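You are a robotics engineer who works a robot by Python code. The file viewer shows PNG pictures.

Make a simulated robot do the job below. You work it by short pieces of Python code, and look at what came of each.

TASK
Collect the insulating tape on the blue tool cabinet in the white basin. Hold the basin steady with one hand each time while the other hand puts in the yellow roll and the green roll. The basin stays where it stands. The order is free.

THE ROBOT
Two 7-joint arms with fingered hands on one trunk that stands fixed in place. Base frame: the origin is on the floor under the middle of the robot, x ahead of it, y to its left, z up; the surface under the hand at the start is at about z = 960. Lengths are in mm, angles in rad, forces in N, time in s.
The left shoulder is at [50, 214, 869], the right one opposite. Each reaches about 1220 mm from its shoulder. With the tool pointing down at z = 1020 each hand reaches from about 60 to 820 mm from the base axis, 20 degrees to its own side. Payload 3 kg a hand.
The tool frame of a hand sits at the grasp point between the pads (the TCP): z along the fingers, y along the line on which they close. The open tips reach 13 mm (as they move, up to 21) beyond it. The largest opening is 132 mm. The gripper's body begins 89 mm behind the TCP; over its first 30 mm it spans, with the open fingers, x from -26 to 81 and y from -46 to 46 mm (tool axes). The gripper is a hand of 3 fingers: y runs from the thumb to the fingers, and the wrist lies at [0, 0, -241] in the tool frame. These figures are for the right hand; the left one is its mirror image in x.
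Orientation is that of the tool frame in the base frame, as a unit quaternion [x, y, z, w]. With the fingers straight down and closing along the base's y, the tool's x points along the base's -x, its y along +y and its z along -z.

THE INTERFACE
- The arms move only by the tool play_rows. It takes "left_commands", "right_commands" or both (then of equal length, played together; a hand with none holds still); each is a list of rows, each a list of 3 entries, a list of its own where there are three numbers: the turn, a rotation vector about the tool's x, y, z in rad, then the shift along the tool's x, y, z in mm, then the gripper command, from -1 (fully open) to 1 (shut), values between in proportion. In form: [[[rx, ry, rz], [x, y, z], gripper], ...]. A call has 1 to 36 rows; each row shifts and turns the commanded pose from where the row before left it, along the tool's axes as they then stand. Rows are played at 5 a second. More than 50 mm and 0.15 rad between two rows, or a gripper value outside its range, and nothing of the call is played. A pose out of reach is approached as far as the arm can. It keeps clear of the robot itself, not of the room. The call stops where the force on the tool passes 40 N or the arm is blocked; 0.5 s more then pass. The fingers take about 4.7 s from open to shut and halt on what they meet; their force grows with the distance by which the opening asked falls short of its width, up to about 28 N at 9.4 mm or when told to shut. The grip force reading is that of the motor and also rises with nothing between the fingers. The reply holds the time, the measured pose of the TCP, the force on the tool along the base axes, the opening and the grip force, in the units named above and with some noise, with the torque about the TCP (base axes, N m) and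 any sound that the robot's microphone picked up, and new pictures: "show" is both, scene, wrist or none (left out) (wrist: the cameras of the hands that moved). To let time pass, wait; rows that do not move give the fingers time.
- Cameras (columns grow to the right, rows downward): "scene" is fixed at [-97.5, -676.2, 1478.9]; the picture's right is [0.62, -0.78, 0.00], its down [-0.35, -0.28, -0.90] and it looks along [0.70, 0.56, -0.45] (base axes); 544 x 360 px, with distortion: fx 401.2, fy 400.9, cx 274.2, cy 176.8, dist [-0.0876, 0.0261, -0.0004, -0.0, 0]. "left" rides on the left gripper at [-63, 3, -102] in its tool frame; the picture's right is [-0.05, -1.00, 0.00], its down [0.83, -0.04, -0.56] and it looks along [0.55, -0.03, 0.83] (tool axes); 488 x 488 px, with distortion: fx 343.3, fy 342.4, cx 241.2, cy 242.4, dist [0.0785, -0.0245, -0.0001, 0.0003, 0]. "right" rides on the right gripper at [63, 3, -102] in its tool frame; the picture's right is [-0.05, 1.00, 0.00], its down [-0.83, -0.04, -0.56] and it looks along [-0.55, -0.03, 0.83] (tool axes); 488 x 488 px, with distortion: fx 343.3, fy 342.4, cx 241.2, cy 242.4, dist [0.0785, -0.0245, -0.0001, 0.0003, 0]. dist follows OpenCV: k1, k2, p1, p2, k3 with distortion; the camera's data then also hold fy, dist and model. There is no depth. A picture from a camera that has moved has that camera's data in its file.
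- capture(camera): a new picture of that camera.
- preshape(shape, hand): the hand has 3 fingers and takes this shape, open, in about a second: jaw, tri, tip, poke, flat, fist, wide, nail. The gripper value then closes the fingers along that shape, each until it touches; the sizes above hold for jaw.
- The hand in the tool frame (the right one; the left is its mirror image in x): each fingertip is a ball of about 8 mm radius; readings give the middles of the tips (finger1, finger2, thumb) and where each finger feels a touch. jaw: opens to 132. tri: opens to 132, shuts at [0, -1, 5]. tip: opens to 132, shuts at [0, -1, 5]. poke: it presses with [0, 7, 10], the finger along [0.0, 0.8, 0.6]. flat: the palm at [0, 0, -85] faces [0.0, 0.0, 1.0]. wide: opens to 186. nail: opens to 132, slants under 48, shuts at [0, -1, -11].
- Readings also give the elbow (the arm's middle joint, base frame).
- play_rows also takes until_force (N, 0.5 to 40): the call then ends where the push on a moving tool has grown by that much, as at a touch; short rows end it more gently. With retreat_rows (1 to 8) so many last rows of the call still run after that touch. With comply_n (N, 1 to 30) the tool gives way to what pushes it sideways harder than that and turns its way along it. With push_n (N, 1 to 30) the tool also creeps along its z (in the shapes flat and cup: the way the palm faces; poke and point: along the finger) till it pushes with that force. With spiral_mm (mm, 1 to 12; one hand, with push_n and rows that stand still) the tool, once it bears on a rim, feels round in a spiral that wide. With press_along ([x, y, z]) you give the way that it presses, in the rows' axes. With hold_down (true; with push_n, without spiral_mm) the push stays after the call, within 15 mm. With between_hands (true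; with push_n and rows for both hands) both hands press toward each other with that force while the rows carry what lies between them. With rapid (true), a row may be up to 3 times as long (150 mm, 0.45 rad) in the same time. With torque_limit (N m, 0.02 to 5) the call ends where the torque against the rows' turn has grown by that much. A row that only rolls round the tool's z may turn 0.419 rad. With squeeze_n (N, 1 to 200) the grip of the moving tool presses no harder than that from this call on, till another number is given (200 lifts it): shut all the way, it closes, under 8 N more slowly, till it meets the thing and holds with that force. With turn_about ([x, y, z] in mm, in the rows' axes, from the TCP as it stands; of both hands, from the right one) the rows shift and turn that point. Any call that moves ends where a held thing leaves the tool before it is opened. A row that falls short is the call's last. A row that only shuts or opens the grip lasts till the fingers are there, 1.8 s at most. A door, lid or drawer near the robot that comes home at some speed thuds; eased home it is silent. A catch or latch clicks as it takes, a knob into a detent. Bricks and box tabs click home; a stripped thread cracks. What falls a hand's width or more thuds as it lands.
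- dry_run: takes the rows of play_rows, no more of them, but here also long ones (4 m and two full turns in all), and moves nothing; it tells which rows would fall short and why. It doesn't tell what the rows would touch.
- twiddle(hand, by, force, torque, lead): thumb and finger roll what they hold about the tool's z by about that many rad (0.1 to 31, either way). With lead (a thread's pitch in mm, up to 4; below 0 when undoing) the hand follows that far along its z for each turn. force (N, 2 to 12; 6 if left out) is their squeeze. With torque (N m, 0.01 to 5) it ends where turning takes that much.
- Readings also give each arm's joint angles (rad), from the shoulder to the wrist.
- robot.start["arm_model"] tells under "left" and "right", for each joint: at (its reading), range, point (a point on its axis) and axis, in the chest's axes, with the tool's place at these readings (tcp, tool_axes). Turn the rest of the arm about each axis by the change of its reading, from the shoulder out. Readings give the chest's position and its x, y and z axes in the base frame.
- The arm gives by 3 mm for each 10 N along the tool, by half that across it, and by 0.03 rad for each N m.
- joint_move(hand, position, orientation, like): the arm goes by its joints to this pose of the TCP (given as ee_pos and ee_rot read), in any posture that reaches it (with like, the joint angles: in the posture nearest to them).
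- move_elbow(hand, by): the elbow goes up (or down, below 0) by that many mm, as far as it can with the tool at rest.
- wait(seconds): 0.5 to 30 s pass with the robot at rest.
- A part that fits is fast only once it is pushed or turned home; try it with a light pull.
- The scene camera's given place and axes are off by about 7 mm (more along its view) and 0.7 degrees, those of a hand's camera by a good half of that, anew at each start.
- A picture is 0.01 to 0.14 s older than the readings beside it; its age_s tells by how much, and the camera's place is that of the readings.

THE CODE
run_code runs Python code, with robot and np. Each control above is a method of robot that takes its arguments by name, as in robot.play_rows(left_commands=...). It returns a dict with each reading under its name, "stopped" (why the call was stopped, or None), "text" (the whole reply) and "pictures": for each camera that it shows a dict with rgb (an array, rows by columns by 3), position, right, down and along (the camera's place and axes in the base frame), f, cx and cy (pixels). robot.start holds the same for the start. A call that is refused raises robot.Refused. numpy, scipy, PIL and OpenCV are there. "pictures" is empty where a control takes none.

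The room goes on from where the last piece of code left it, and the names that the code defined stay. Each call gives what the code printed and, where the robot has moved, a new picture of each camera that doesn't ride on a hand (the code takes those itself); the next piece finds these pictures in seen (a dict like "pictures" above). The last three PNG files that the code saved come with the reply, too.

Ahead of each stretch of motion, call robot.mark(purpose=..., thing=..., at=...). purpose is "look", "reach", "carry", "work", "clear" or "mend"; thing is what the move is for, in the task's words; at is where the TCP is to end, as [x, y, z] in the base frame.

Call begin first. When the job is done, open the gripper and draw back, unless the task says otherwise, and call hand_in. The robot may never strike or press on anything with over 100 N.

Request:
begin()

```text
The code runs in /workdir/runs/start0.
clock: 0.0
left_ee_pos: [435.9, -27.9, 1222.0]
left_ee_rot: [0.199, 0.98, 0.0, 0.0]
left_wrist_force: [-1.0, 0.0, -0.4]
left_ft_torque: [-0.01, 0.0, 0.01]
left_grip_width: 132.0
left_grasp_force: 0.0
left_shape: jaw
left_fingertips: [[-11.6, 73.3, 5.0], [11.4, 73.9, 5.4], [0.0, -75.6, 4.0]]
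left_joint angles: [-0.567, 0.066, 0.003, 0.255, -0.007, 0.641, 1.731]
left_elbow: [224.1, 103.1, 1495.3]
right_ee_pos: [351.9, -401.1, 1220.4]
right_ee_rot: [0.198, 0.98, 0.0, 0.0]
right_wrist_force: [0.3, -1.2, -0.5]
right_ft_torque: [0.0, -0.04, 0.02]
right_grip_width: 132.1
right_grasp_force: 0.0
right_shape: jaw
right_fingertips: [[12.1, 73.9, 4.6], [-12.0, 73.8, 4.8], [0.3, -75.1, 3.9]]
right_joint angles: [0.628, -0.024, -0.038, 0.34, 0.08, 0.616, -1.78]
right_elbow: [144.8, -255.0, 1508.8]
chest position: [-1.6, -0.6, 953.8]
chest axes: [[1.0, 0.0, 0.0], [0.0, 1.0, 0.0], [0.0, 0.0, 1.0]]
at 0 s; pictures: scene
```

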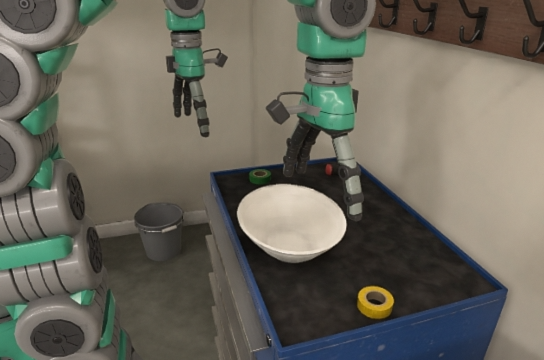

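```python
from PIL import Image
import cv2
print(robot.start.keys())
pics={}
for c in ['scene','left','right']:
    r=robot.capture(camera=c)
    p=r['pictures'][c]
    pics[c]=p
    print(c,{k:v for k,v in p.items() if k!='rgb'})
    Image.fromarray(p['rgb']).resize((p['rgb'].shape[1]*2,p['rgb'].shape[0]*2),Image.LANCZOS).save(f'{c}.png')
print(robot.start['arm_model'])
```

```text
dict_keys(['stopped', 'text', 'clock', 'left_ee_pos', 'left_ee_rot', 'left_wrist_force', 'left_ft_torque', 'left_grip_width', 'left_grasp_force', 'left_shape', 'left_fingertips', 'left_joint angles', 'left_elbow', 'right_ee_pos', 'right_ee_rot', 'right_wrist_force', 'right_ft_torque', 'right_grip_width', 'right_grasp_force', 'right_shape', 'right_fingertips', 'right_joint angles', 'right_elbow', 'chest position', 'chest axes', 'pictures', 'arm_model'])
scene {'position': array([ -97.5, -676.2, 1478.9]), 'right': array([ 0.62  , -0.7846,  0.    ]), 'down': array([-0.3491, -0.2759, -0.8955]), 'along': array([ 0.7026,  0.5552, -0.445 ]), 'f': 401.2, 'cx': 274.2, 'cy': 176.8, 'fy': 400.9, 'dist': array([-0.0876,  0.0261, -0.0004, -0.    ,  0.    ]), 'model': 'radial', 'age_s': 0.119}
left {'position': array([ 496.4,  -49.2, 1324. ]), 'right': array([-0.3426, -0.9394, -0.002 ]), 'down': array([-0.7816,  0.2839,  0.5553]), 'along': array([-0.5212,  0.1919, -0.8316]), 'f': 343.3, 'cx': 241.2, 'cy': 242.4, 'fy': 342.4, 'dist': array([ 0.0785, -0.0245, -0.0001,  0.0003,  0.    ]), 'model': 'radial', 'age_s': 0.108}
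right {'position': array([ 295.3, -373. , 1324.6]), 'right': array([ 4.395e-01,  8.982e-01, -3.000e-04]), 'down': array([ 0.7471, -0.3652,  0.5555]), 'along': array([ 0.4989, -0.2444, -0.8315]), 'f': 343.3, 'cx': 241.2, 'cy': 242.4, 'fy': 342.4, 'dist': array([ 0.0785, -0.0245, -0.0001,  0.0003,  0.    ]), 'model': 'radial', 'age_s': 0.125}
{'left': {'at': [-0.56653, 0.06615, 0.00314, 0.25517, -0.00663, 0.64088, 1.73172], 'range': [[-2.46091, 2.46091], [-0.41888, 0.64577], [-0.62832, 0.62832], [-0.29671, 0.64577], [-2.86234, 2.86234], [-0.68068, 0.68068], [-3.00197, 3.00197]], 'point': [[50.0, 213.8, -85.0], [62.7, 205.7, 150.7], [88.0, 189.9, 299.2], [223.6, 105.7, 542.3], [283.8, 67.7, 568.5], [435.5, -28.0, 508.7], [435.4, -28.0, 448.7]], 'axis': [[0.0, 0.0, 1.0], [1.61, 2.5314, 0.0], [-1.6545, 1.0523, 0.3943], [2.1424, 3.3778, -0.0252], [-0.7939, 0.5009, -0.3448], [1.601, 2.5371, -0.0002], [0.0001, 0.0, 1.0]], 'slides': [False, False, False, False, False, False, False], 'tcp': [435.4, -28.0, 267.4], 'tool_axes': [[-0.9202, 0.3913, 0.0001], [0.3913, 0.9202, -0.0001], [-0.0001, 0.0, -1.0]]}, 'right': {'at': [0.62814, -0.02426, -0.03875, 0.34086, 0.08046, 0.6168, -1.78058], 'range': [[-2.46091, 2.46091], [-0.41888, 0.64577], [-0.62832, 0.62832], [-0.29671, 0.64577], [-2.86234, 2.86234], [-0.68068, 0.68068], [-3.00197, 3.00197]], 'point': [[50.0, -213.7, -85.0], [45.5, -210.5, 151.4], [38.4, -201.7, 302.5], [146.3, -256.6, 556.6], [205.9, -298.5, 577.5], [351.8, -400.8, 508.7], [351.8, -400.8, 448.7]], 'axis': [[0.0, 0.0, -1.0], [1.7631, 2.4272, 0.0], [1.6139, -1.1723, 0.145], [2.3619, 3.2135, -0.3082], [0.7869, -0.5519, 0.2759], [1.7225, 2.4562, 0.0006], [0.0001, 0.0002, -1.0]], 'slides': [False, False, False, False, False, False, False], 'tcp': [351.8, -400.7, 267.3],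 'tool_axes': [[-0.9204, 0.391, 0.0], [0.391, 0.9204, 0.0002], [0.0001, 0.0002, -1.0]]}}
at 0 s; pictures: scene.png, left.png, right.png
```

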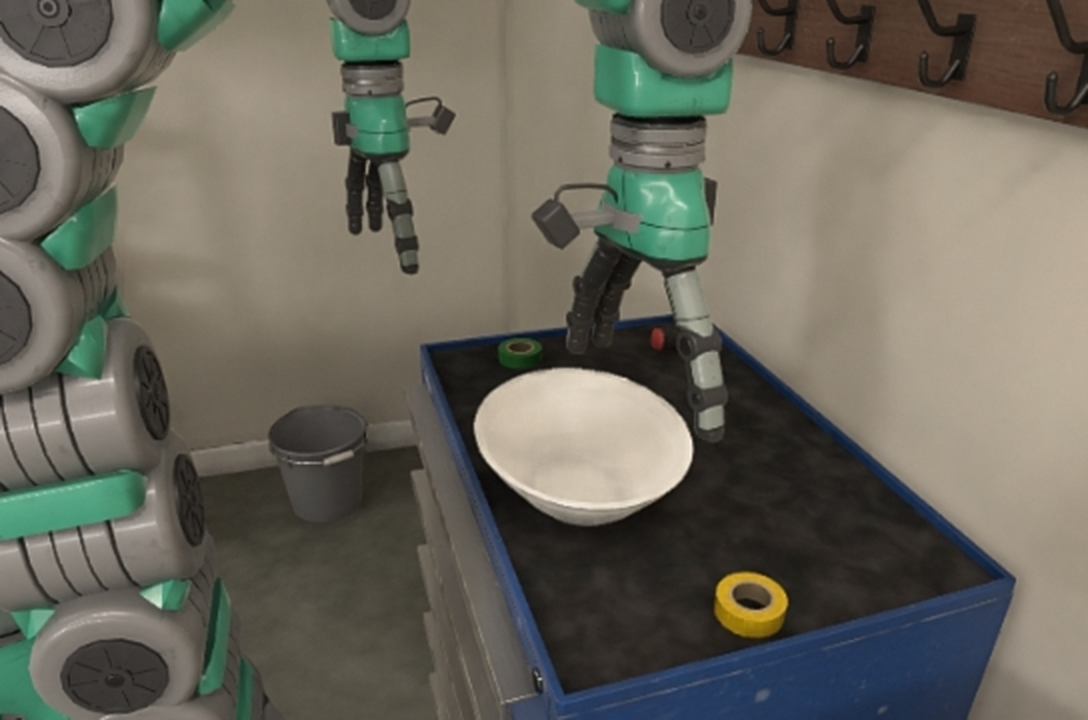

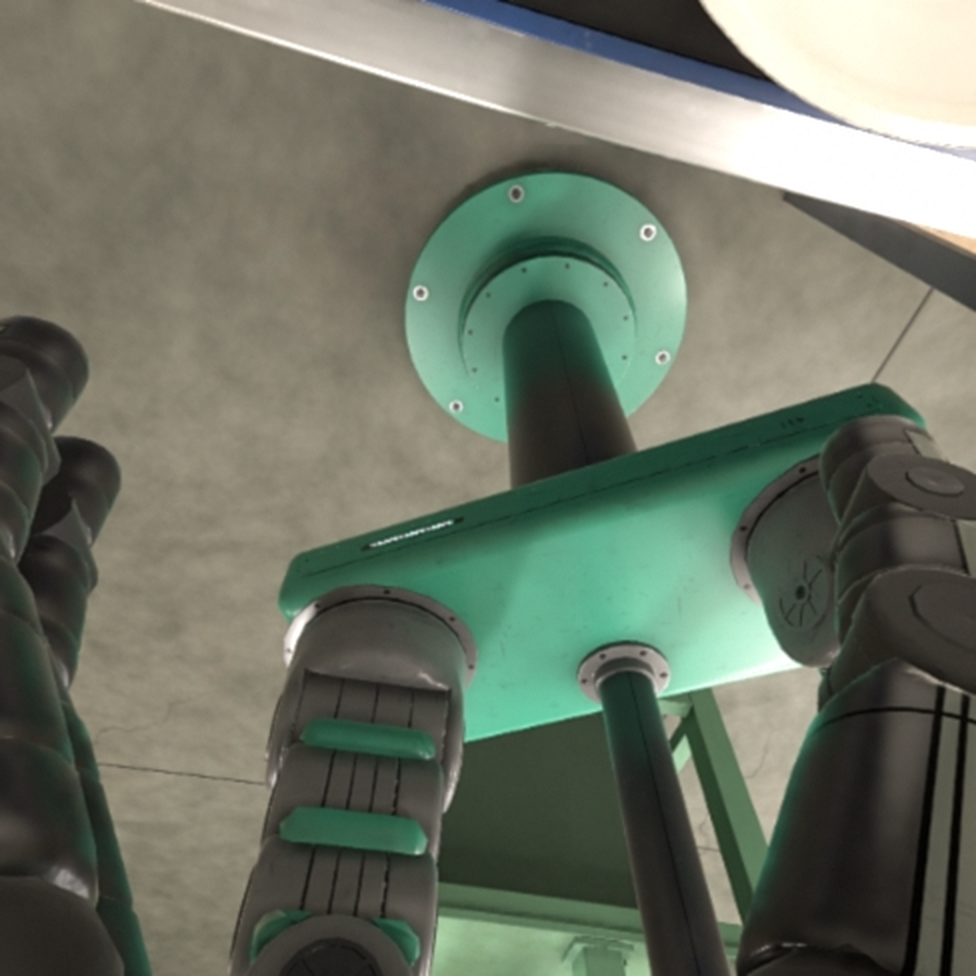

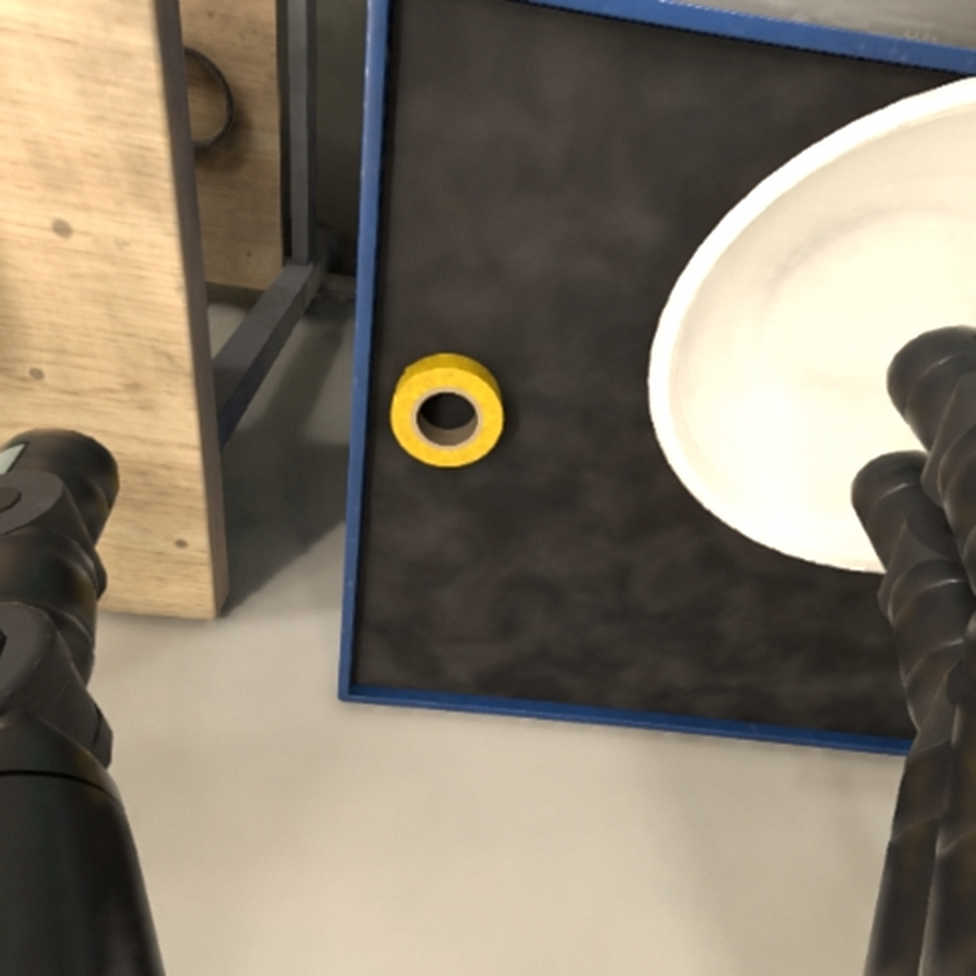

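```python
from scipy.spatial.transform import Rotation as Rot
from scipy.optimize import least_squares
def ray(p,u,v):
    K=np.array([[p['f'],0,p['cx']],[0,p['fy'],p['cy']],[0,0,1]])
    xy=cv2.undistortPointsIter(np.array([[[u,v]]],float),K,np.array(p['dist']),None,None,(3,100,1e-9))[0,0]
    d=xy[0]*p['right']+xy[1]*p['down']+p['along']
    return d/np.linalg.norm(d)
def onz(p,u,v,z):
    d=ray(p,u,v); o=p['position']; return o+d*(z-o[2])/d[2]
def proj(p,P):
    P=np.atleast_2d(P)-p['position']
    c=np.stack([P@p['right'],P@p['down'],P@p['along']],1)
    K=np.array([[p['f'],0,p['cx']],[0,p['fy'],p['cy']],[0,0,1]])
    return cv2.projectPoints(c.astype(float),np.zeros(3),np.zeros(3),K,np.array(p['dist']))[0][:,0]
def tri(obs):
    A=np.zeros((3,3));b=np.zeros(3)
    for p,u,v in obs:
        d=ray(p,u,v);M=np.eye(3)-np.outer(d,d);A+=M;b+=M@p['position']
    X=np.linalg.solve(A,b)
    return X,[np.linalg.norm(np.cross(X-p['position'],ray(p,u,v))) for p,u,v in obs]
def crop(p,box,s,name):
    im=Image.fromarray(p['rgb']).crop(box); im=im.resize((im.width*s,im.height*s),Image.BICUBIC); im.save(name)
S,L,R=pics['scene'],pics['left'],pics['right']
print('yellow',tri([(S,375.7,297.5),(R,223,208.5)]))
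print('corner',tri([(S,506.5,289),(R,169.5,349.5)]))
crop(S,(200,140,380,280),6,'a.png')
crop(S,(330,260,430,340),8,'b.png')
crop(R,(170,150,280,260),8,'c.png')
```

```text
yellow (array([ 462.36172152, -478.8400257 ,  949.76870855]), [np.float64(3.2341562713984193), np.float64(3.234156271398293)])
corner (array([ 648.49828612, -674.78698477,  948.76235308]), [np.float64(8.496371843249701), np.float64(8.49637184324945)])
at 0 s; pictures: a.png, b.png, c.png
```

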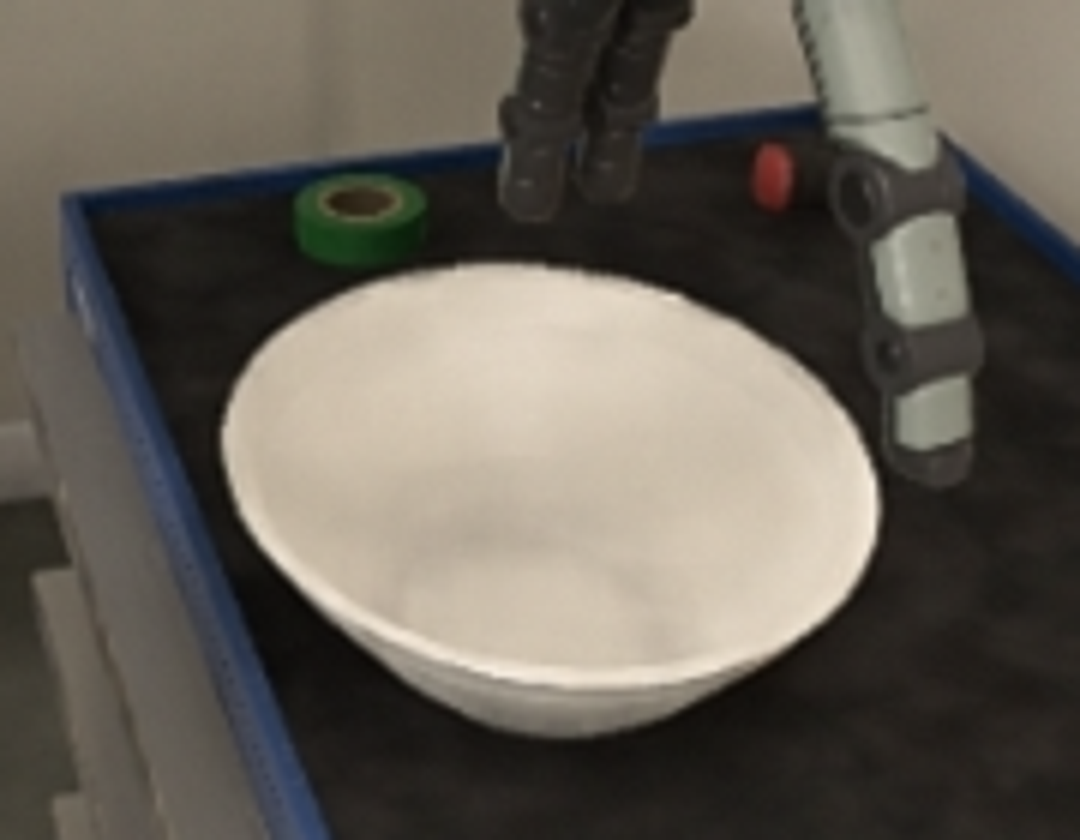

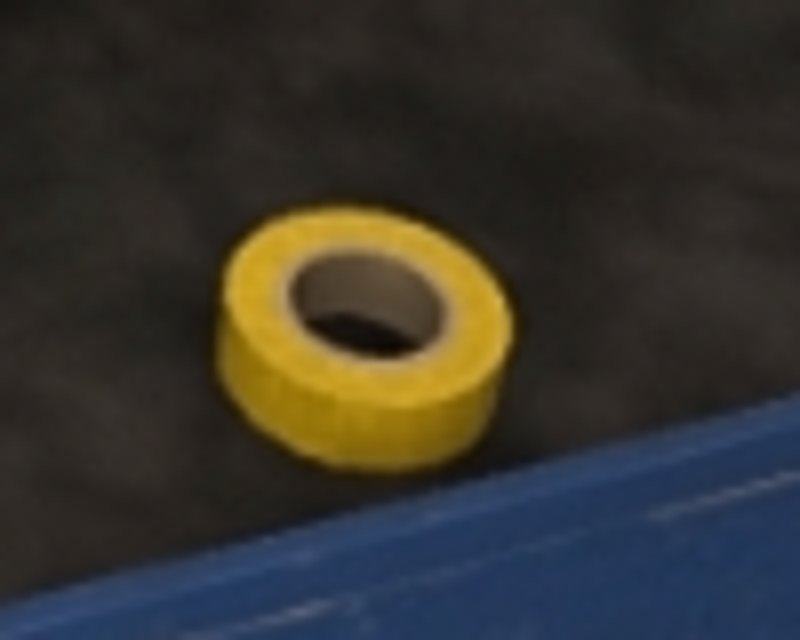

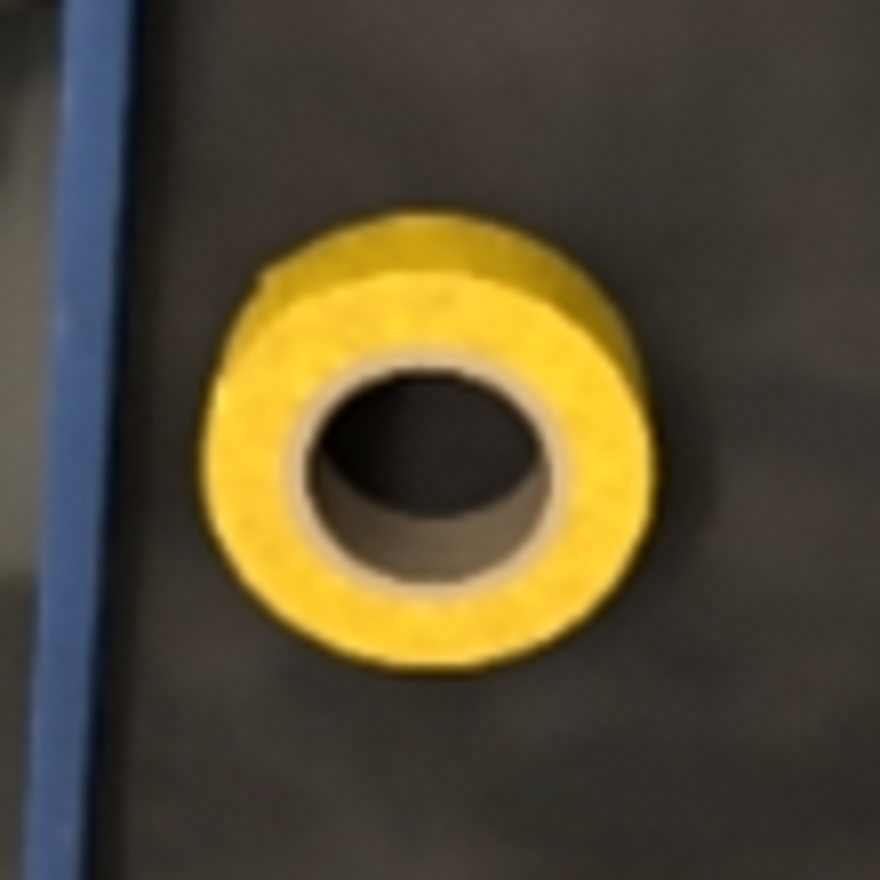

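```python
st=robot.start
def pose(r,h): return np.array(r[h+'_ee_pos']),Rot.from_quat(r[h+'_ee_rot'])
from PIL import ImageDraw
def overlay(p,pts,name,s=3,box=None,r=2):
    im=Image.fromarray(p['rgb'])
    if box is None: box=(0,0,im.width,im.height)
    im=im.crop(box); im=im.resize((im.width*s,im.height*s),Image.BICUBIC)
    d=ImageDraw.Draw(im)
    for u,v in proj(p,np.array(pts)):
        x=(u+0.5-box[0])*s;y=(v+0.5-box[1])*s
        d.ellipse((x-r,y-r,x+r,y+r),fill=(255,0,0))
    im.save(name)
tips={}
for h in ['left','right']:
    P,Q=pose(st,h); tips[h]=P+Q.apply(st[h+'_fingertips'])
print(tips)
overlay(S,np.vstack([tips['left'],tips['right']]),'a.png',s=5,box=(150,60,390,240))
overlay(R,tips['right'],'b.png',s=2)
overlay(L,np.vstack([tips['left'],[[0,0,0],[50,214,869],[50,-214,869]]]),'c.png',s=2)
```

```text
{'left': array([[ 475.17116113,   35.07003973, 1217.        ],
       [ 454.22682907,   44.59342961, 1216.6       ],
       [ 406.41300549,  -97.51233479, 1218.        ]]), 'right': array([[ 369.43958608, -328.29901841, 1215.8       ],
       [ 391.61038131, -337.74760765, 1215.6       ],
       [ 322.4671778 , -470.19275633, 1216.5       ]])}
at 0 s; pictures: a.png, b.png, c.png
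```

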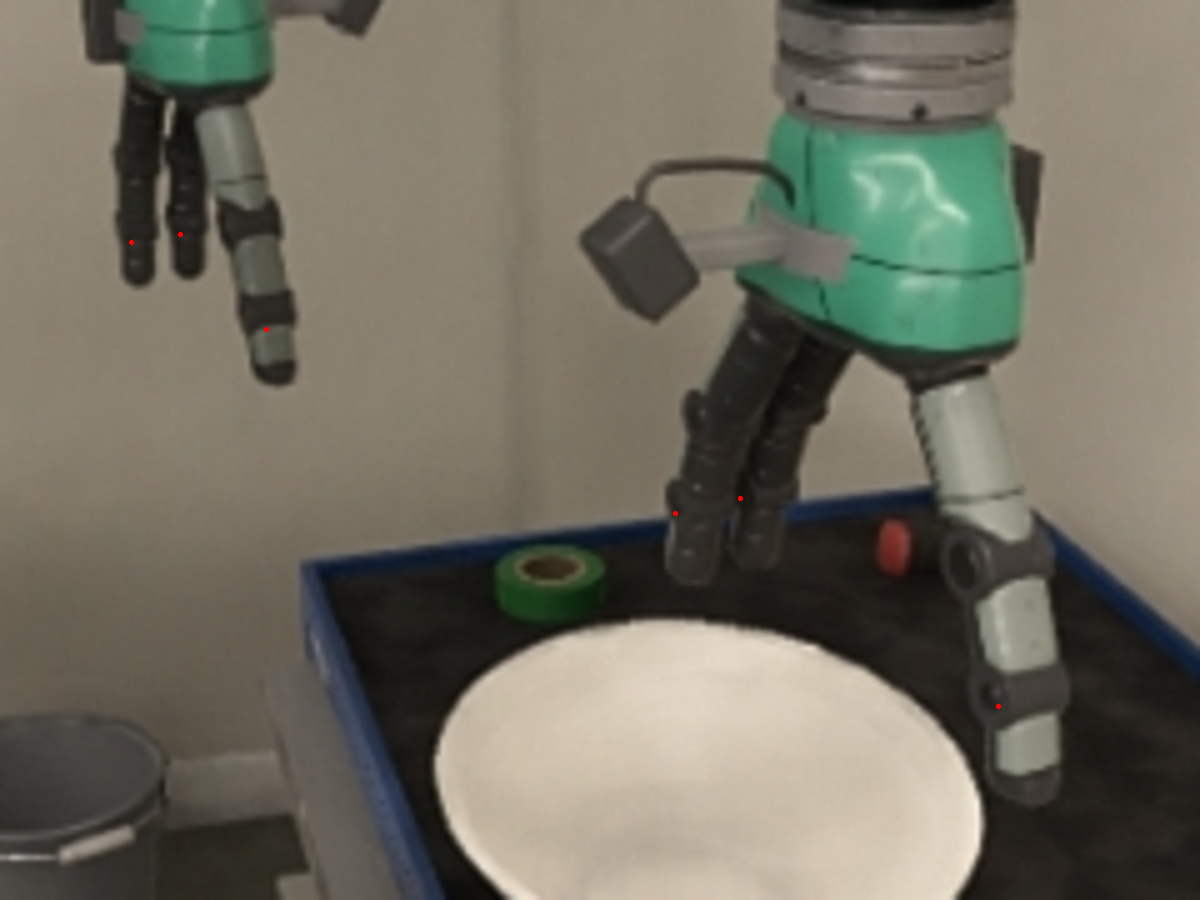

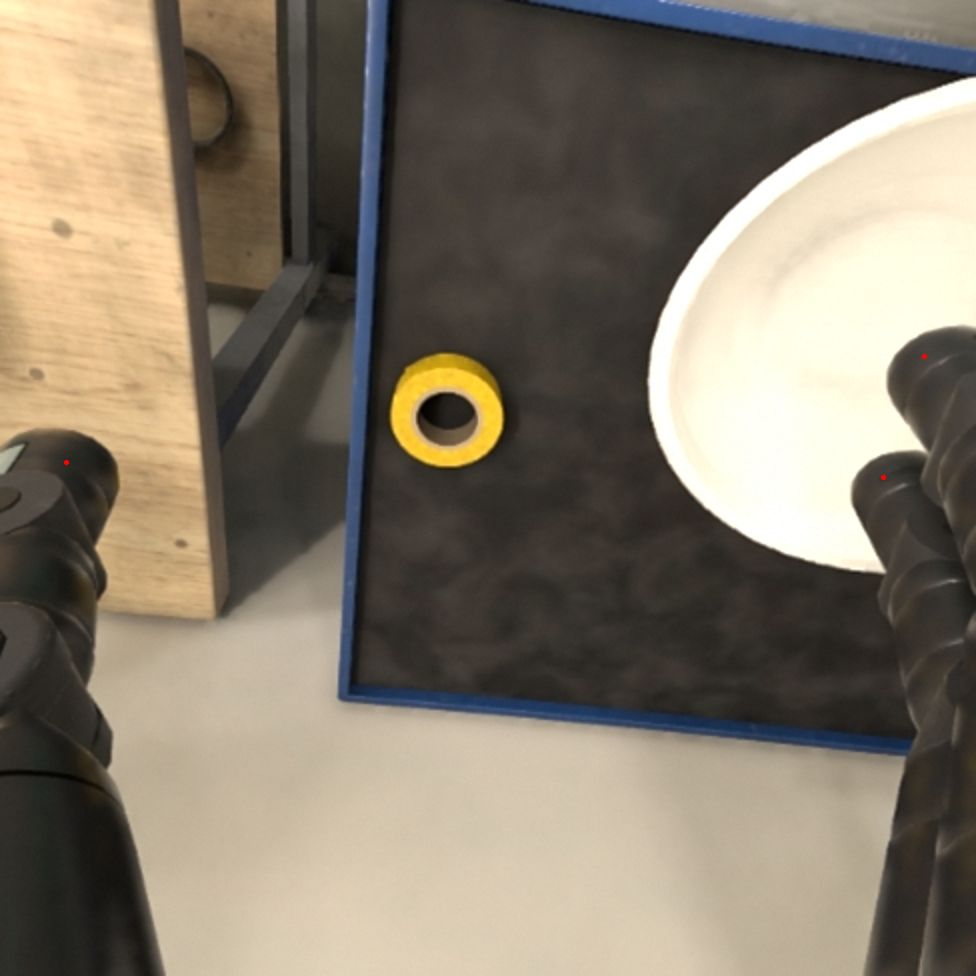

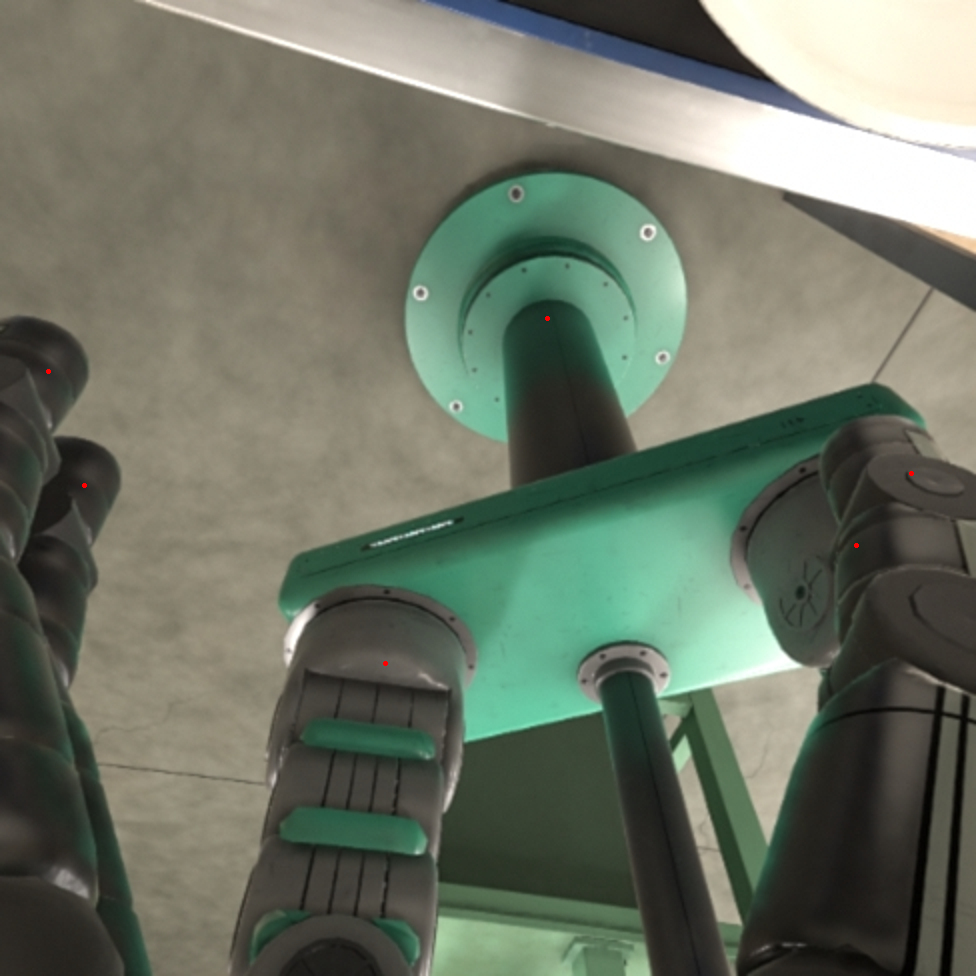

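```python
from scipy.ndimage import map_coordinates, gaussian_filter
def edge_pts(img,c,angs,r0,r1,sign=-1):
    out=[]
    for a in angs:
        rr=np.arange(r0,r1,0.1); u=c[0]+rr*np.cos(a); v=c[1]+rr*np.sin(a)
        ok=(u>=0)&(v>=0)&(u<=img.shape[1]-1)&(v<=img.shape[0]-1)
        if ok.sum()<30: continue
        u,v=u[ok],v[ok]
        g=np.gradient(gaussian_filter(map_coordinates(img,[v,u],order=1),5))*sign
        i=np.argmax(g); out.append((u[i],v[i],g[i]))
    return np.array(out)
gS=S['rgb'].astype(float).mean(2); gR=R['rgb'].astype(float).mean(2); gL=L['rgb'].astype(float).mean(2)
eS=edge_pts(gS,(292,219),np.radians(np.arange(165,385,5)),25,59)
eS=eS[eS[:,2]>3]
eR=edge_pts(gR,(450,160),np.radians(np.arange(97,285,4)),80,160); eR=eR[eR[:,2]>3]
eL=edge_pts(gL,(470,-40),np.radians(np.arange(122,162,3)),80,150); eL=eL[eL[:,2]>3]
def show(p,pts,name,s=3,box=None,r=2):
    im=Image.fromarray(p['rgb'])
    if box is None: box=(0,0,im.width,im.height)
    im=im.crop(box); im=im.resize((im.width*s,im.height*s),Image.BICUBIC)
    d=ImageDraw.Draw(im)
    for u,v in np.array(pts)[:,:2]:
        x=(u+0.5-box[0])*s;y=(v+0.5-box[1])*s
        d.ellipse((x-r,y-r,x+r,y+r),fill=(255,0,0))
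    im.save(name)
show(S,eS,'a.png',s=4,box=(190,140,520,360)); show(R,eR,'b.png',s=2); show(L,eL,'c.png',s=4,box=(190,0,488,130))
```

```text
at 0 s; pictures: a.png, b.png, c.png
```

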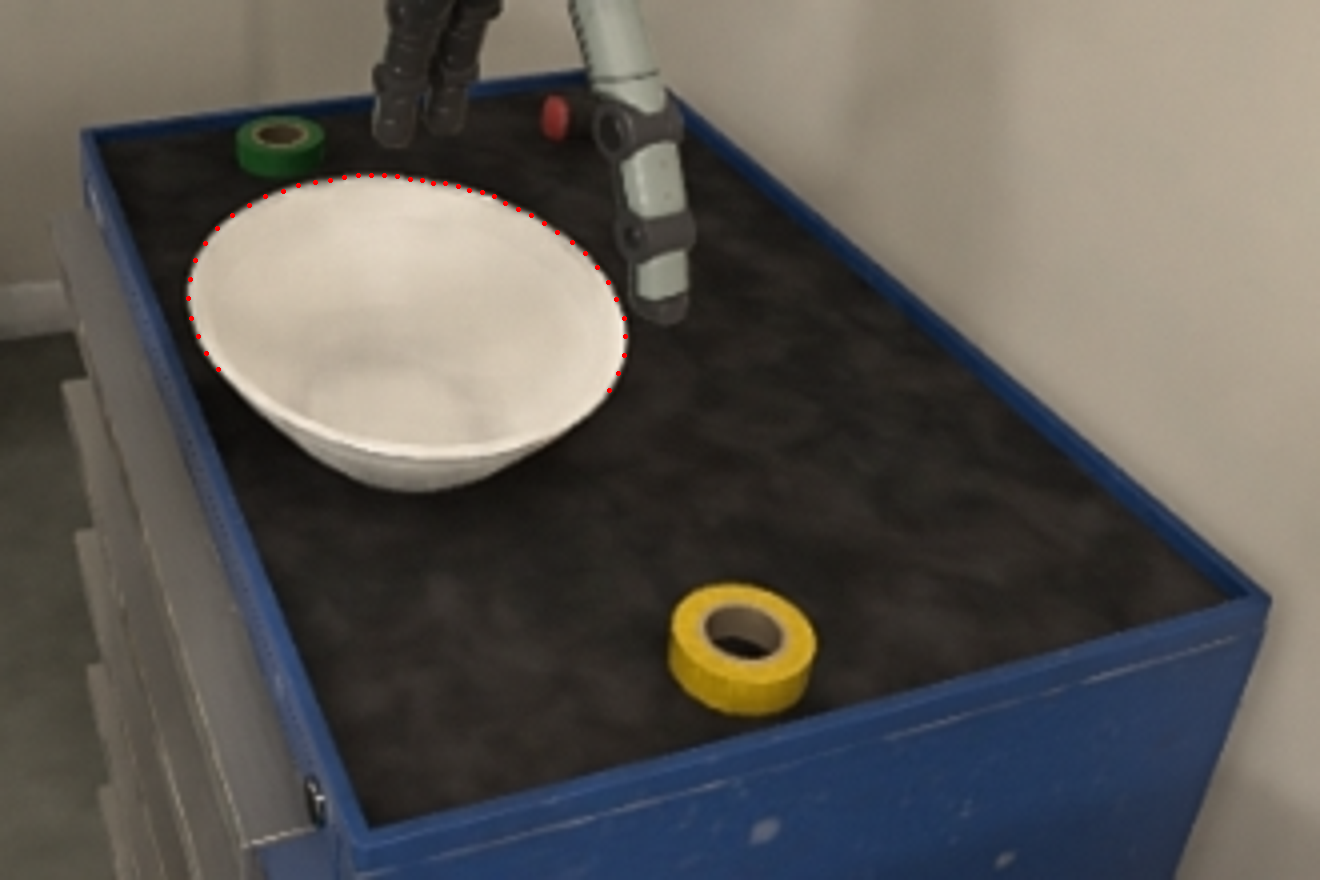

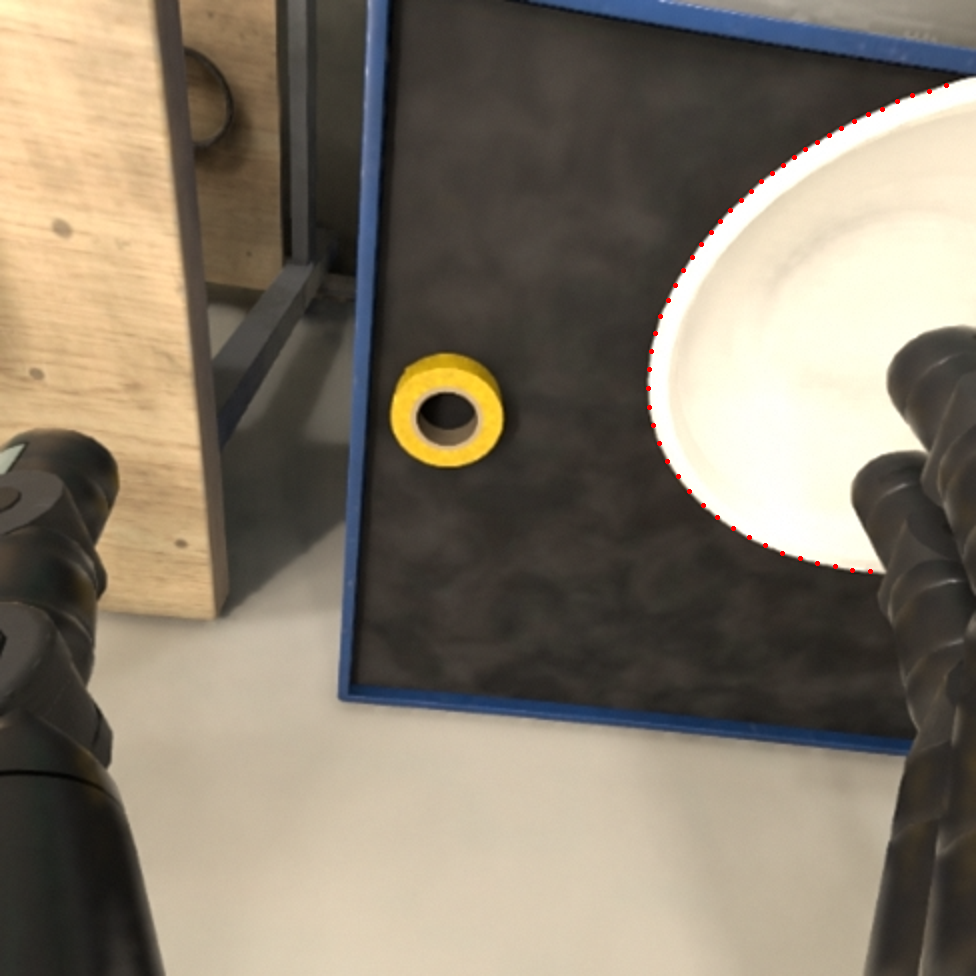

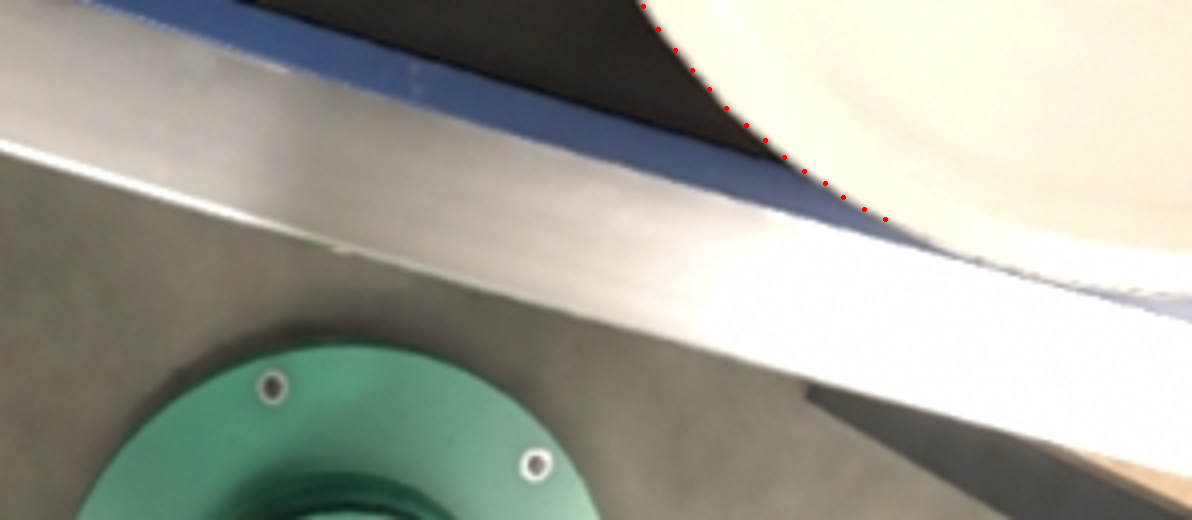

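```python
def adj(p,d):
    q=dict(p); M=np.stack([p['right'],p['down'],p['along']],1)
    U,_,Vt=np.linalg.svd(M); M=U@Vt
    M2=M@Rot.from_rotvec(d[3:6]).as_matrix()
    q['position']=p['position']+M@d[:3]; q['right'],q['down'],q['along']=M2.T
    return q
def rays(p,uv):
    K=np.array([[p['f'],0,p['cx']],[0,p['fy'],p['cy']],[0,0,1]])
    xy=cv2.undistortPointsIter(np.array(uv,float)[:,None,:2].copy(),K,np.array(p['dist']),None,None,(3,50,1e-9))[:,0]
    return xy[:,:1]*p['right']+xy[:,1:]*p['down']+p['along']
def onzs(p,uv,z):
    d=rays(p,uv); t=(z-p['position'][2])/d[:,2]; return p['position']+d*t[:,None], t/p['f']
zs=lambda pts,s,b:np.array(pts,float)/s+np.array(b)-0.5
tipS=zs([(187,261),(138,269),(274,364),(691,560),(756,545),(1022,772)],5,(150,60))
tipP=np.vstack([tips['left'],tips['right']])
cS=zs([(1270,597),(80,129),(357,848)],4,(190,140))
eS2=np.vstack([eS[:,:2],zs([(420,458),(360,451),(480,453)],4,(190,140))])
def res(x,verbose=False):
    s,r,l=adj(S,x[0:6]),adj(R,x[6:12]),adj(L,x[12:18])
    bx,by,bz,br=x[18:22]; Y=x[22:25]; cx_,cy_,cz,th,W,D=x[25:31]
    out={}
    out['pr']=np.r_[x[0:3]/[6,6,10],x[3:6]/0.01,x[6:9]/3,x[9:12]/0.006,x[12:15]/3,x[15:18]/0.006]
    out['tips']=((proj(s,tipP)-tipS)/0.8).ravel()
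    for n,c,e in [('s',s,eS2),('r',r,eR),('l',l,eL)]:
        P,sc=onzs(c,e,bz); out['rim'+n]=(np.hypot(P[:,0]-bx,P[:,1]-by)-br)/sc/2
    out['y']=np.r_[proj(s,Y)[0]-zs((368,303),8,(330,260)),proj(r,Y)[0]-zs((429,475),8,(170,150))]/0.5
    a=np.array([np.cos(th),np.sin(th),0]);b=np.array([-np.sin(th),np.cos(th),0]);C=np.array([cx_,cy_,cz])
    out['c']=np.r_[(proj(s,[C,C-D*a+W*b,C-D*a])-cS).ravel(),proj(r,C)[0]-zs((338,700),2,(0,0))]/1.0
    P,sc=onzs(r,zs([(368,0),(908,755),(700,3),(976,47)],2,(0,0)),cz)
    out['e']=np.array([(P[0]-C)@b,(P[1]-C)@a,(P[2]-C)@a+D,(P[3]-C)@a+D])/sc/1.5
    P,sc=onzs(s,zs([(672,90),(580,70)],4,(190,140)),cz)
    out['e2']=np.array([(P[0]-C)@a,(P[1]-C)@b-W])/sc/2
    out['base']=(proj(l,[0,0,10])[0]-zs((546,318),2,(0,0)))/4
    if verbose:
        for k,v in out.items(): print(k,np.round(v,1))
    return np.concatenate(list(out.values()))
x0=np.r_[np.zeros(18),480,-200,1040,130,462,-478,975,648,-674,965,-0.4,750,450]
sol=least_squares(res,x0,x_scale=np.r_[[1,1,1,.002,.002,.002]*3,np.ones(10),.002,1,1]); x=sol.x
res(x,True); print(np.round(x,3)); print(np.round(np.sqrt(np.diag(np.linalg.inv(sol.jac.T@sol.jac))),3))
S2,R2,L2=adj(S,x[0:6]),adj(R,x[6:12]),adj(L,x[12:18])
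print('green',onz(S2,*zs((361,201),6,(200,140)),x[24]))
print('red',onz(S2,*zs((773,177),6,(200,140)),x[24]-5))
```

```text
pr [-3.5 -5.6 -1.3 -2.8  2.3 -1.1  2.6  2.1 -4.1 -0.   0.9  0.7 -0.1  0.7
  0.5 -0.4 -0.1  0.2]
tips [-0.3 -3.1 -0.2 -3.1  0.9 -1.9  0.3  0.8 -0.3  0.9 -1.8  0.8]
rims [-0.6 -0.9 -1.3 -1.5 -1.2 -1.  -0.6 -0.1  0.6  1.   1.3  1.8  1.9  2.2
  2.2  2.1  2.3  2.5  2.3  2.2  2.1  1.4  1.3  0.9  1.1  1.   0.5  0.5
  0.4 -0.5 -0.7 -1.  -1.4 -1.7 -1.7 -1.7 -1.9 -1.7 -1.5 -0.9 -0.3  0.5
  1.3  2.1  4.6  4.   4.3]
rimr [ 2.5  1.6  0.4 -0.2 -1.3 -1.7 -2.3 -2.5 -2.8 -2.8 -2.5 -2.2 -1.8 -1.1
 -0.6  0.   0.7  1.1  1.4  1.9  2.   2.3  2.1  2.2  2.   1.9  1.8  1.5
  1.5  1.3  0.9  0.6  0.5  0.1 -0.2 -0.4 -0.6 -0.8 -1.1 -1.3 -1.5 -1.8
 -2.1 -2.1 -2.2 -2.6 -2.5]
riml [ 0.2  0.1 -0.  -0.4 -0.2 -0.2 -0.4 -0.2 -0.1 -0.1  0.   0.1  0.3  0.4]
y [ 0.6 -0.3  0.1 -0.4]
c [ 0.8 -2.3 -2.6  1.1 -2.5 -0.  -0.5 -1.8]
e [ 0.8  0.9 -1.7 -1.6]
e2 [-3.  -0.2]
base [ 0.2 -0.1]
[-2.079000e+01 -3.344700e+01 -1.304500e+01 -2.800000e-02  2.300000e-02
 -1.100000e-02  7.921000e+00  6.347000e+00 -1.240800e+01 -0.000000e+00
  5.000000e-03  4.000000e-03 -1.540000e-01  2.023000e+00  1.385000e+00
 -2.000000e-03 -1.000000e-03  1.000000e-03  5.192500e+02 -2.365690e+02
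  1.022476e+03  1.260420e+02  4.767550e+02 -4.760890e+02  9.455860e+02
  6.729220e+02 -6.853510e+02  9.460950e+02 -6.020000e-01  6.745920e+02
  5.064350e+02]
[3.075e+00 2.508e+00 4.020e+00 3.000e-03 4.000e-03 4.000e-03 2.178e+00
 1.963e+00 2.132e+00 4.000e-03 4.000e-03 4.000e-03 2.684e+00 2.426e+00
 2.677e+00 5.000e-03 5.000e-03 6.000e-03 2.810e+00 1.871e+00 2.603e+00
 1.096e+00 3.013e+00 1.968e+00 3.773e+00 5.164e+00 3.798e+00 4.009e+00
 4.000e-03 7.628e+00 5.120e+00]
green [740.64209159  33.42165914 945.585963  ]
red [ 909.37226664 -111.30715406  940.585963  ]
at 0 s; pictures: none, as the robot has not moved
```

```python
def ell(P,bx,by,ra,rb,ph):
    dx=P[:,0]-bx;dy=P[:,1]-by
    u=dx*np.cos(ph)+dy*np.sin(ph); v=-dx*np.sin(ph)+dy*np.cos(ph)
    k=np.hypot(u/ra,v/rb); return np.hypot(u,v)*(1-1/k)
def res(x,verbose=False):
    s,r,l=adj(S,x[0:6]),adj(R,x[6:12]),adj(L,x[12:18])
    bx,by,bz,br=x[18:22]; Y=x[22:25]; cx_,cy_,cz,th,W,D=x[25:31]; rb,ph=x[31:33]
    out={}
    out['pr']=np.r_[x[0:3]/[6,6,10],x[3:6]/0.01,x[6:9]/3,x[9:12]/0.006,x[12:15]/3,x[15:18]/0.006]
    out['tips']=((proj(s,tipP)-tipS)/0.8).ravel()
    for n,c,e in [('s',s,eS2),('r',r,eR),('l',l,eL)]:
        P,sc=onzs(c,e,bz); out['rim'+n]=ell(P,bx,by,br,rb,ph)/sc/2
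    out['y']=np.r_[proj(s,Y)[0]-zs((368,303),8,(330,260)),proj(r,Y)[0]-zs((429,475),8,(170,150))]/0.5
    a=np.array([np.cos(th),np.sin(th),0]);b=np.array([-np.sin(th),np.cos(th),0]);C=np.array([cx_,cy_,cz])
    out['c']=np.r_[(proj(s,[C,C-D*a+W*b,C-D*a])-cS).ravel(),proj(r,C)[0]-zs((338,700),2,(0,0))]/1.0
    P,sc=onzs(r,zs([(368,0),(908,755),(700,3),(976,47)],2,(0,0)),cz)
    out['e']=np.array([(P[0]-C)@b,(P[1]-C)@a,(P[2]-C)@a+D,(P[3]-C)@a+D])/sc/1.5
    P,sc=onzs(s,zs([(672,90),(580,70)],4,(190,140)),cz)
    out['e2']=np.array([(P[0]-C)@a,(P[1]-C)@b-W])/sc/2
    out['base']=(proj(l,[0,0,10])[0]-zs((546,318),2,(0,0)))/4
    if verbose:
        for k,v in out.items(): print(k,np.round(v,1))
    return np.concatenate(list(out.values()))
np.set_printoptions(suppress=True,linewidth=150)
x0=np.r_[np.zeros(18),480,-200,1040,120,462,-478,975,648,-674,965,-0.55,750,450,140,-0.5]
sol=least_squares(res,x0,x_scale=np.r_[[1,1,1,.002,.002,.002]*3,np.ones(10),.002,1,1,1,.01]); x=sol.x
res(x,True); print(np.round(x,3)); print(np.round(np.sqrt(np.diag(np.linalg.inv(sol.jac.T@sol.jac))),3))
S2,R2,L2=adj(S,x[0:6]),adj(R,x[6:12]),adj(L,x[12:18])
print('green',onz(S2,*zs((361,201),6,(200,140)),x[24]))
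print('red',onz(S2,*zs((773,177),6,(200,140)),x[24]-5))
```

```text
pr [-0.7 -2.2  1.   0.3 -0.  -0.7  0.1 -0.5  0.4  0.3  0.6  0.   0.3 -0.2 -0.3  0.1  0.2  0.1]
tips [ 0.2  0.3  0.   0.3  0.  -0.2 -0.1  0.2  0.   0.3 -0.1 -0.8]
rims [-0.  -0.  -0.2 -0.2 -0.  -0.1 -0.1 -0.1  0.  -0.  -0.2  0.  -0.1  0.  -0.1 -0.2  0.   0.3  0.2  0.3  0.2 -0.3 -0.1 -0.4  0.1  0.2 -0.1  0.2  0.4
 -0.2 -0.1 -0.1 -0.3 -0.3 -0.1 -0.  -0.2 -0.1 -0.2 -0.1 -0.1 -0.1 -0.1 -0.1  0.1  0.5 -0.6]
rimr [ 0.   0.2 -0.   0.2 -0.   0.2  0.1  0.1 -0.  -0.   0.1  0.  -0.1  0.1  0.   0.   0.1 -0.  -0.1  0.1 -0.   0.1 -0.1 -0.  -0.1 -0.  -0.  -0.1  0.1
  0.1 -0.  -0.   0.1  0.  -0.1 -0.1  0.1  0.  -0.   0.   0.1  0.  -0.2  0.1  0.1 -0.1 -0. ]
riml [-0.1 -0.   0.1 -0.2  0.   0.1 -0.   0.1  0.2  0.1  0.1  0.  -0.  -0.1]
y [-0.1  0.  -0.   0. ]
c [ 0.3  0.2 -0.4  0.5 -0.4 -0.4  0.4 -0.6]
e [ 0.4 -0.6 -0.3 -0.1]
e2 [ 0.3 -0.3]
base [0.  0.3]
[  -4.116  -13.353   10.454    0.003   -0.      -0.007    0.349   -1.456    1.34     0.002    0.004    0.       0.977   -0.721   -0.881    0.
    0.001    0.     508.041 -236.383 1037.07   113.766  452.026 -470.534  977.324  634.544 -660.016  970.255   -0.597  673.468  458.386  141.953
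   -0.657]
[3.095 2.552 4.337 0.004 0.004 0.004 2.232 1.916 2.23  0.004 0.004 0.004 2.688 2.444 2.669 0.005 0.005 0.006 3.24  2.014 2.803 1.232 3.206 1.873
 3.831 5.391 3.764 3.959 0.004 7.796 5.548 1.53  0.023]
green [713.81680003  25.02701851 977.32437   ]
red [ 874.23414159 -110.89742641  972.32437   ]
at 0 s; pictures: none, as the robot has not moved
```

```python
xs=x.copy()
B=x[18:21].copy(); ra,rb,ph=x[21],x[31],x[32]
ua=np.array([np.cos(ph),np.sin(ph),0]);ub=np.array([-np.sin(ph),np.cos(ph),0])
def ring(c,ra,rb,z,n=60):
    t=np.linspace(0,2*np.pi,n,endpoint=False)
    return np.array([c[0],c[1],z])+np.outer(ra*np.cos(t),ua)+np.outer(rb*np.sin(t),ub)
# largest scale at each height inside the silhouette
eAll=edge_pts(gS,(292,219),np.radians(np.arange(0,360,3)),25,59)
m=(gS>95).astype(np.uint8)
big=cv2.resize(gS,None,fx=8,fy=8,interpolation=cv2.INTER_CUBIC)>62
for z in range(950,1040,5):
    best=0
    for k in np.arange(0.2,1.05,0.005):
        uv=proj(S2,ring(B,ra*k,rb*k,z,120)); ij=np.round((uv+0.5)*8-0.5).astype(int)
        if big[ij[:,1],ij[:,0]].all(): best=k
    print(z,round(best,3),round(best*ra,1),round(best*rb,1))
Y=x[22:25].copy()
for n,c,pts,s,b in [('yR',R2,[(200,470),(657,470),(429,672),(429,270)],8,(170,150)),('yS',S2,[(222,290),(514,320),(350,205)],8,(330,260))]:
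    P,_=onzs(c,zs(pts,s,b),Y[2]); print(n,np.linalg.norm(P-Y,axis=1))
G=onz(S2,*zs((361,201),6,(200,140)),Y[2])
overlay(S2,np.vstack([ring(Y,32,32,Y[2],30),ring(Y,32,32,Y[2]-22,30)]),'a.png',s=8,box=(330,260,430,340))
overlay(S2,np.vstack([ring(G,32,32,Y[2],30),ring(G,32,32,Y[2]-22,30)]),'b.png',s=12,box=(235,155,285,200))
im=np.clip((R['rgb'].astype(float)-200)*4.6,0,255).astype(np.uint8)
q=dict(R2);q['rgb']=im
overlay(q,np.vstack([ring(B,ra*.45,rb*.45,960),ring(B,ra-8,rb-8,1037)]),'c.png',s=3,box=(300,20,488,310))
```

```text
950 0.385 43.8 54.7
955 0.43 48.9 61.0
960 0.475 54.0 67.4
965 0.515 58.6 73.1
970 0.555 63.1 78.8
975 0.595 67.7 84.5
980 0.64 72.8 90.9
985 0.675 76.8 95.8
990 0.705 80.2 100.1
995 0.74 84.2 105.0
1000 0.775 88.2 110.0
1005 0.805 91.6 114.3
1010 0.84 95.6 119.2
1015 0.87 99.0 123.5
1020 0.905 103.0 128.5
1025 0.935 106.4 132.7
1030 0.965 109.8 137.0
1035 0.995 113.2 141.2
yR [32.31161206 32.30492719 33.01709068 31.30077547]
yS [32.57494468 32.38713594 32.78843767]
at 0 s; pictures: a.png, b.png, c.png
```

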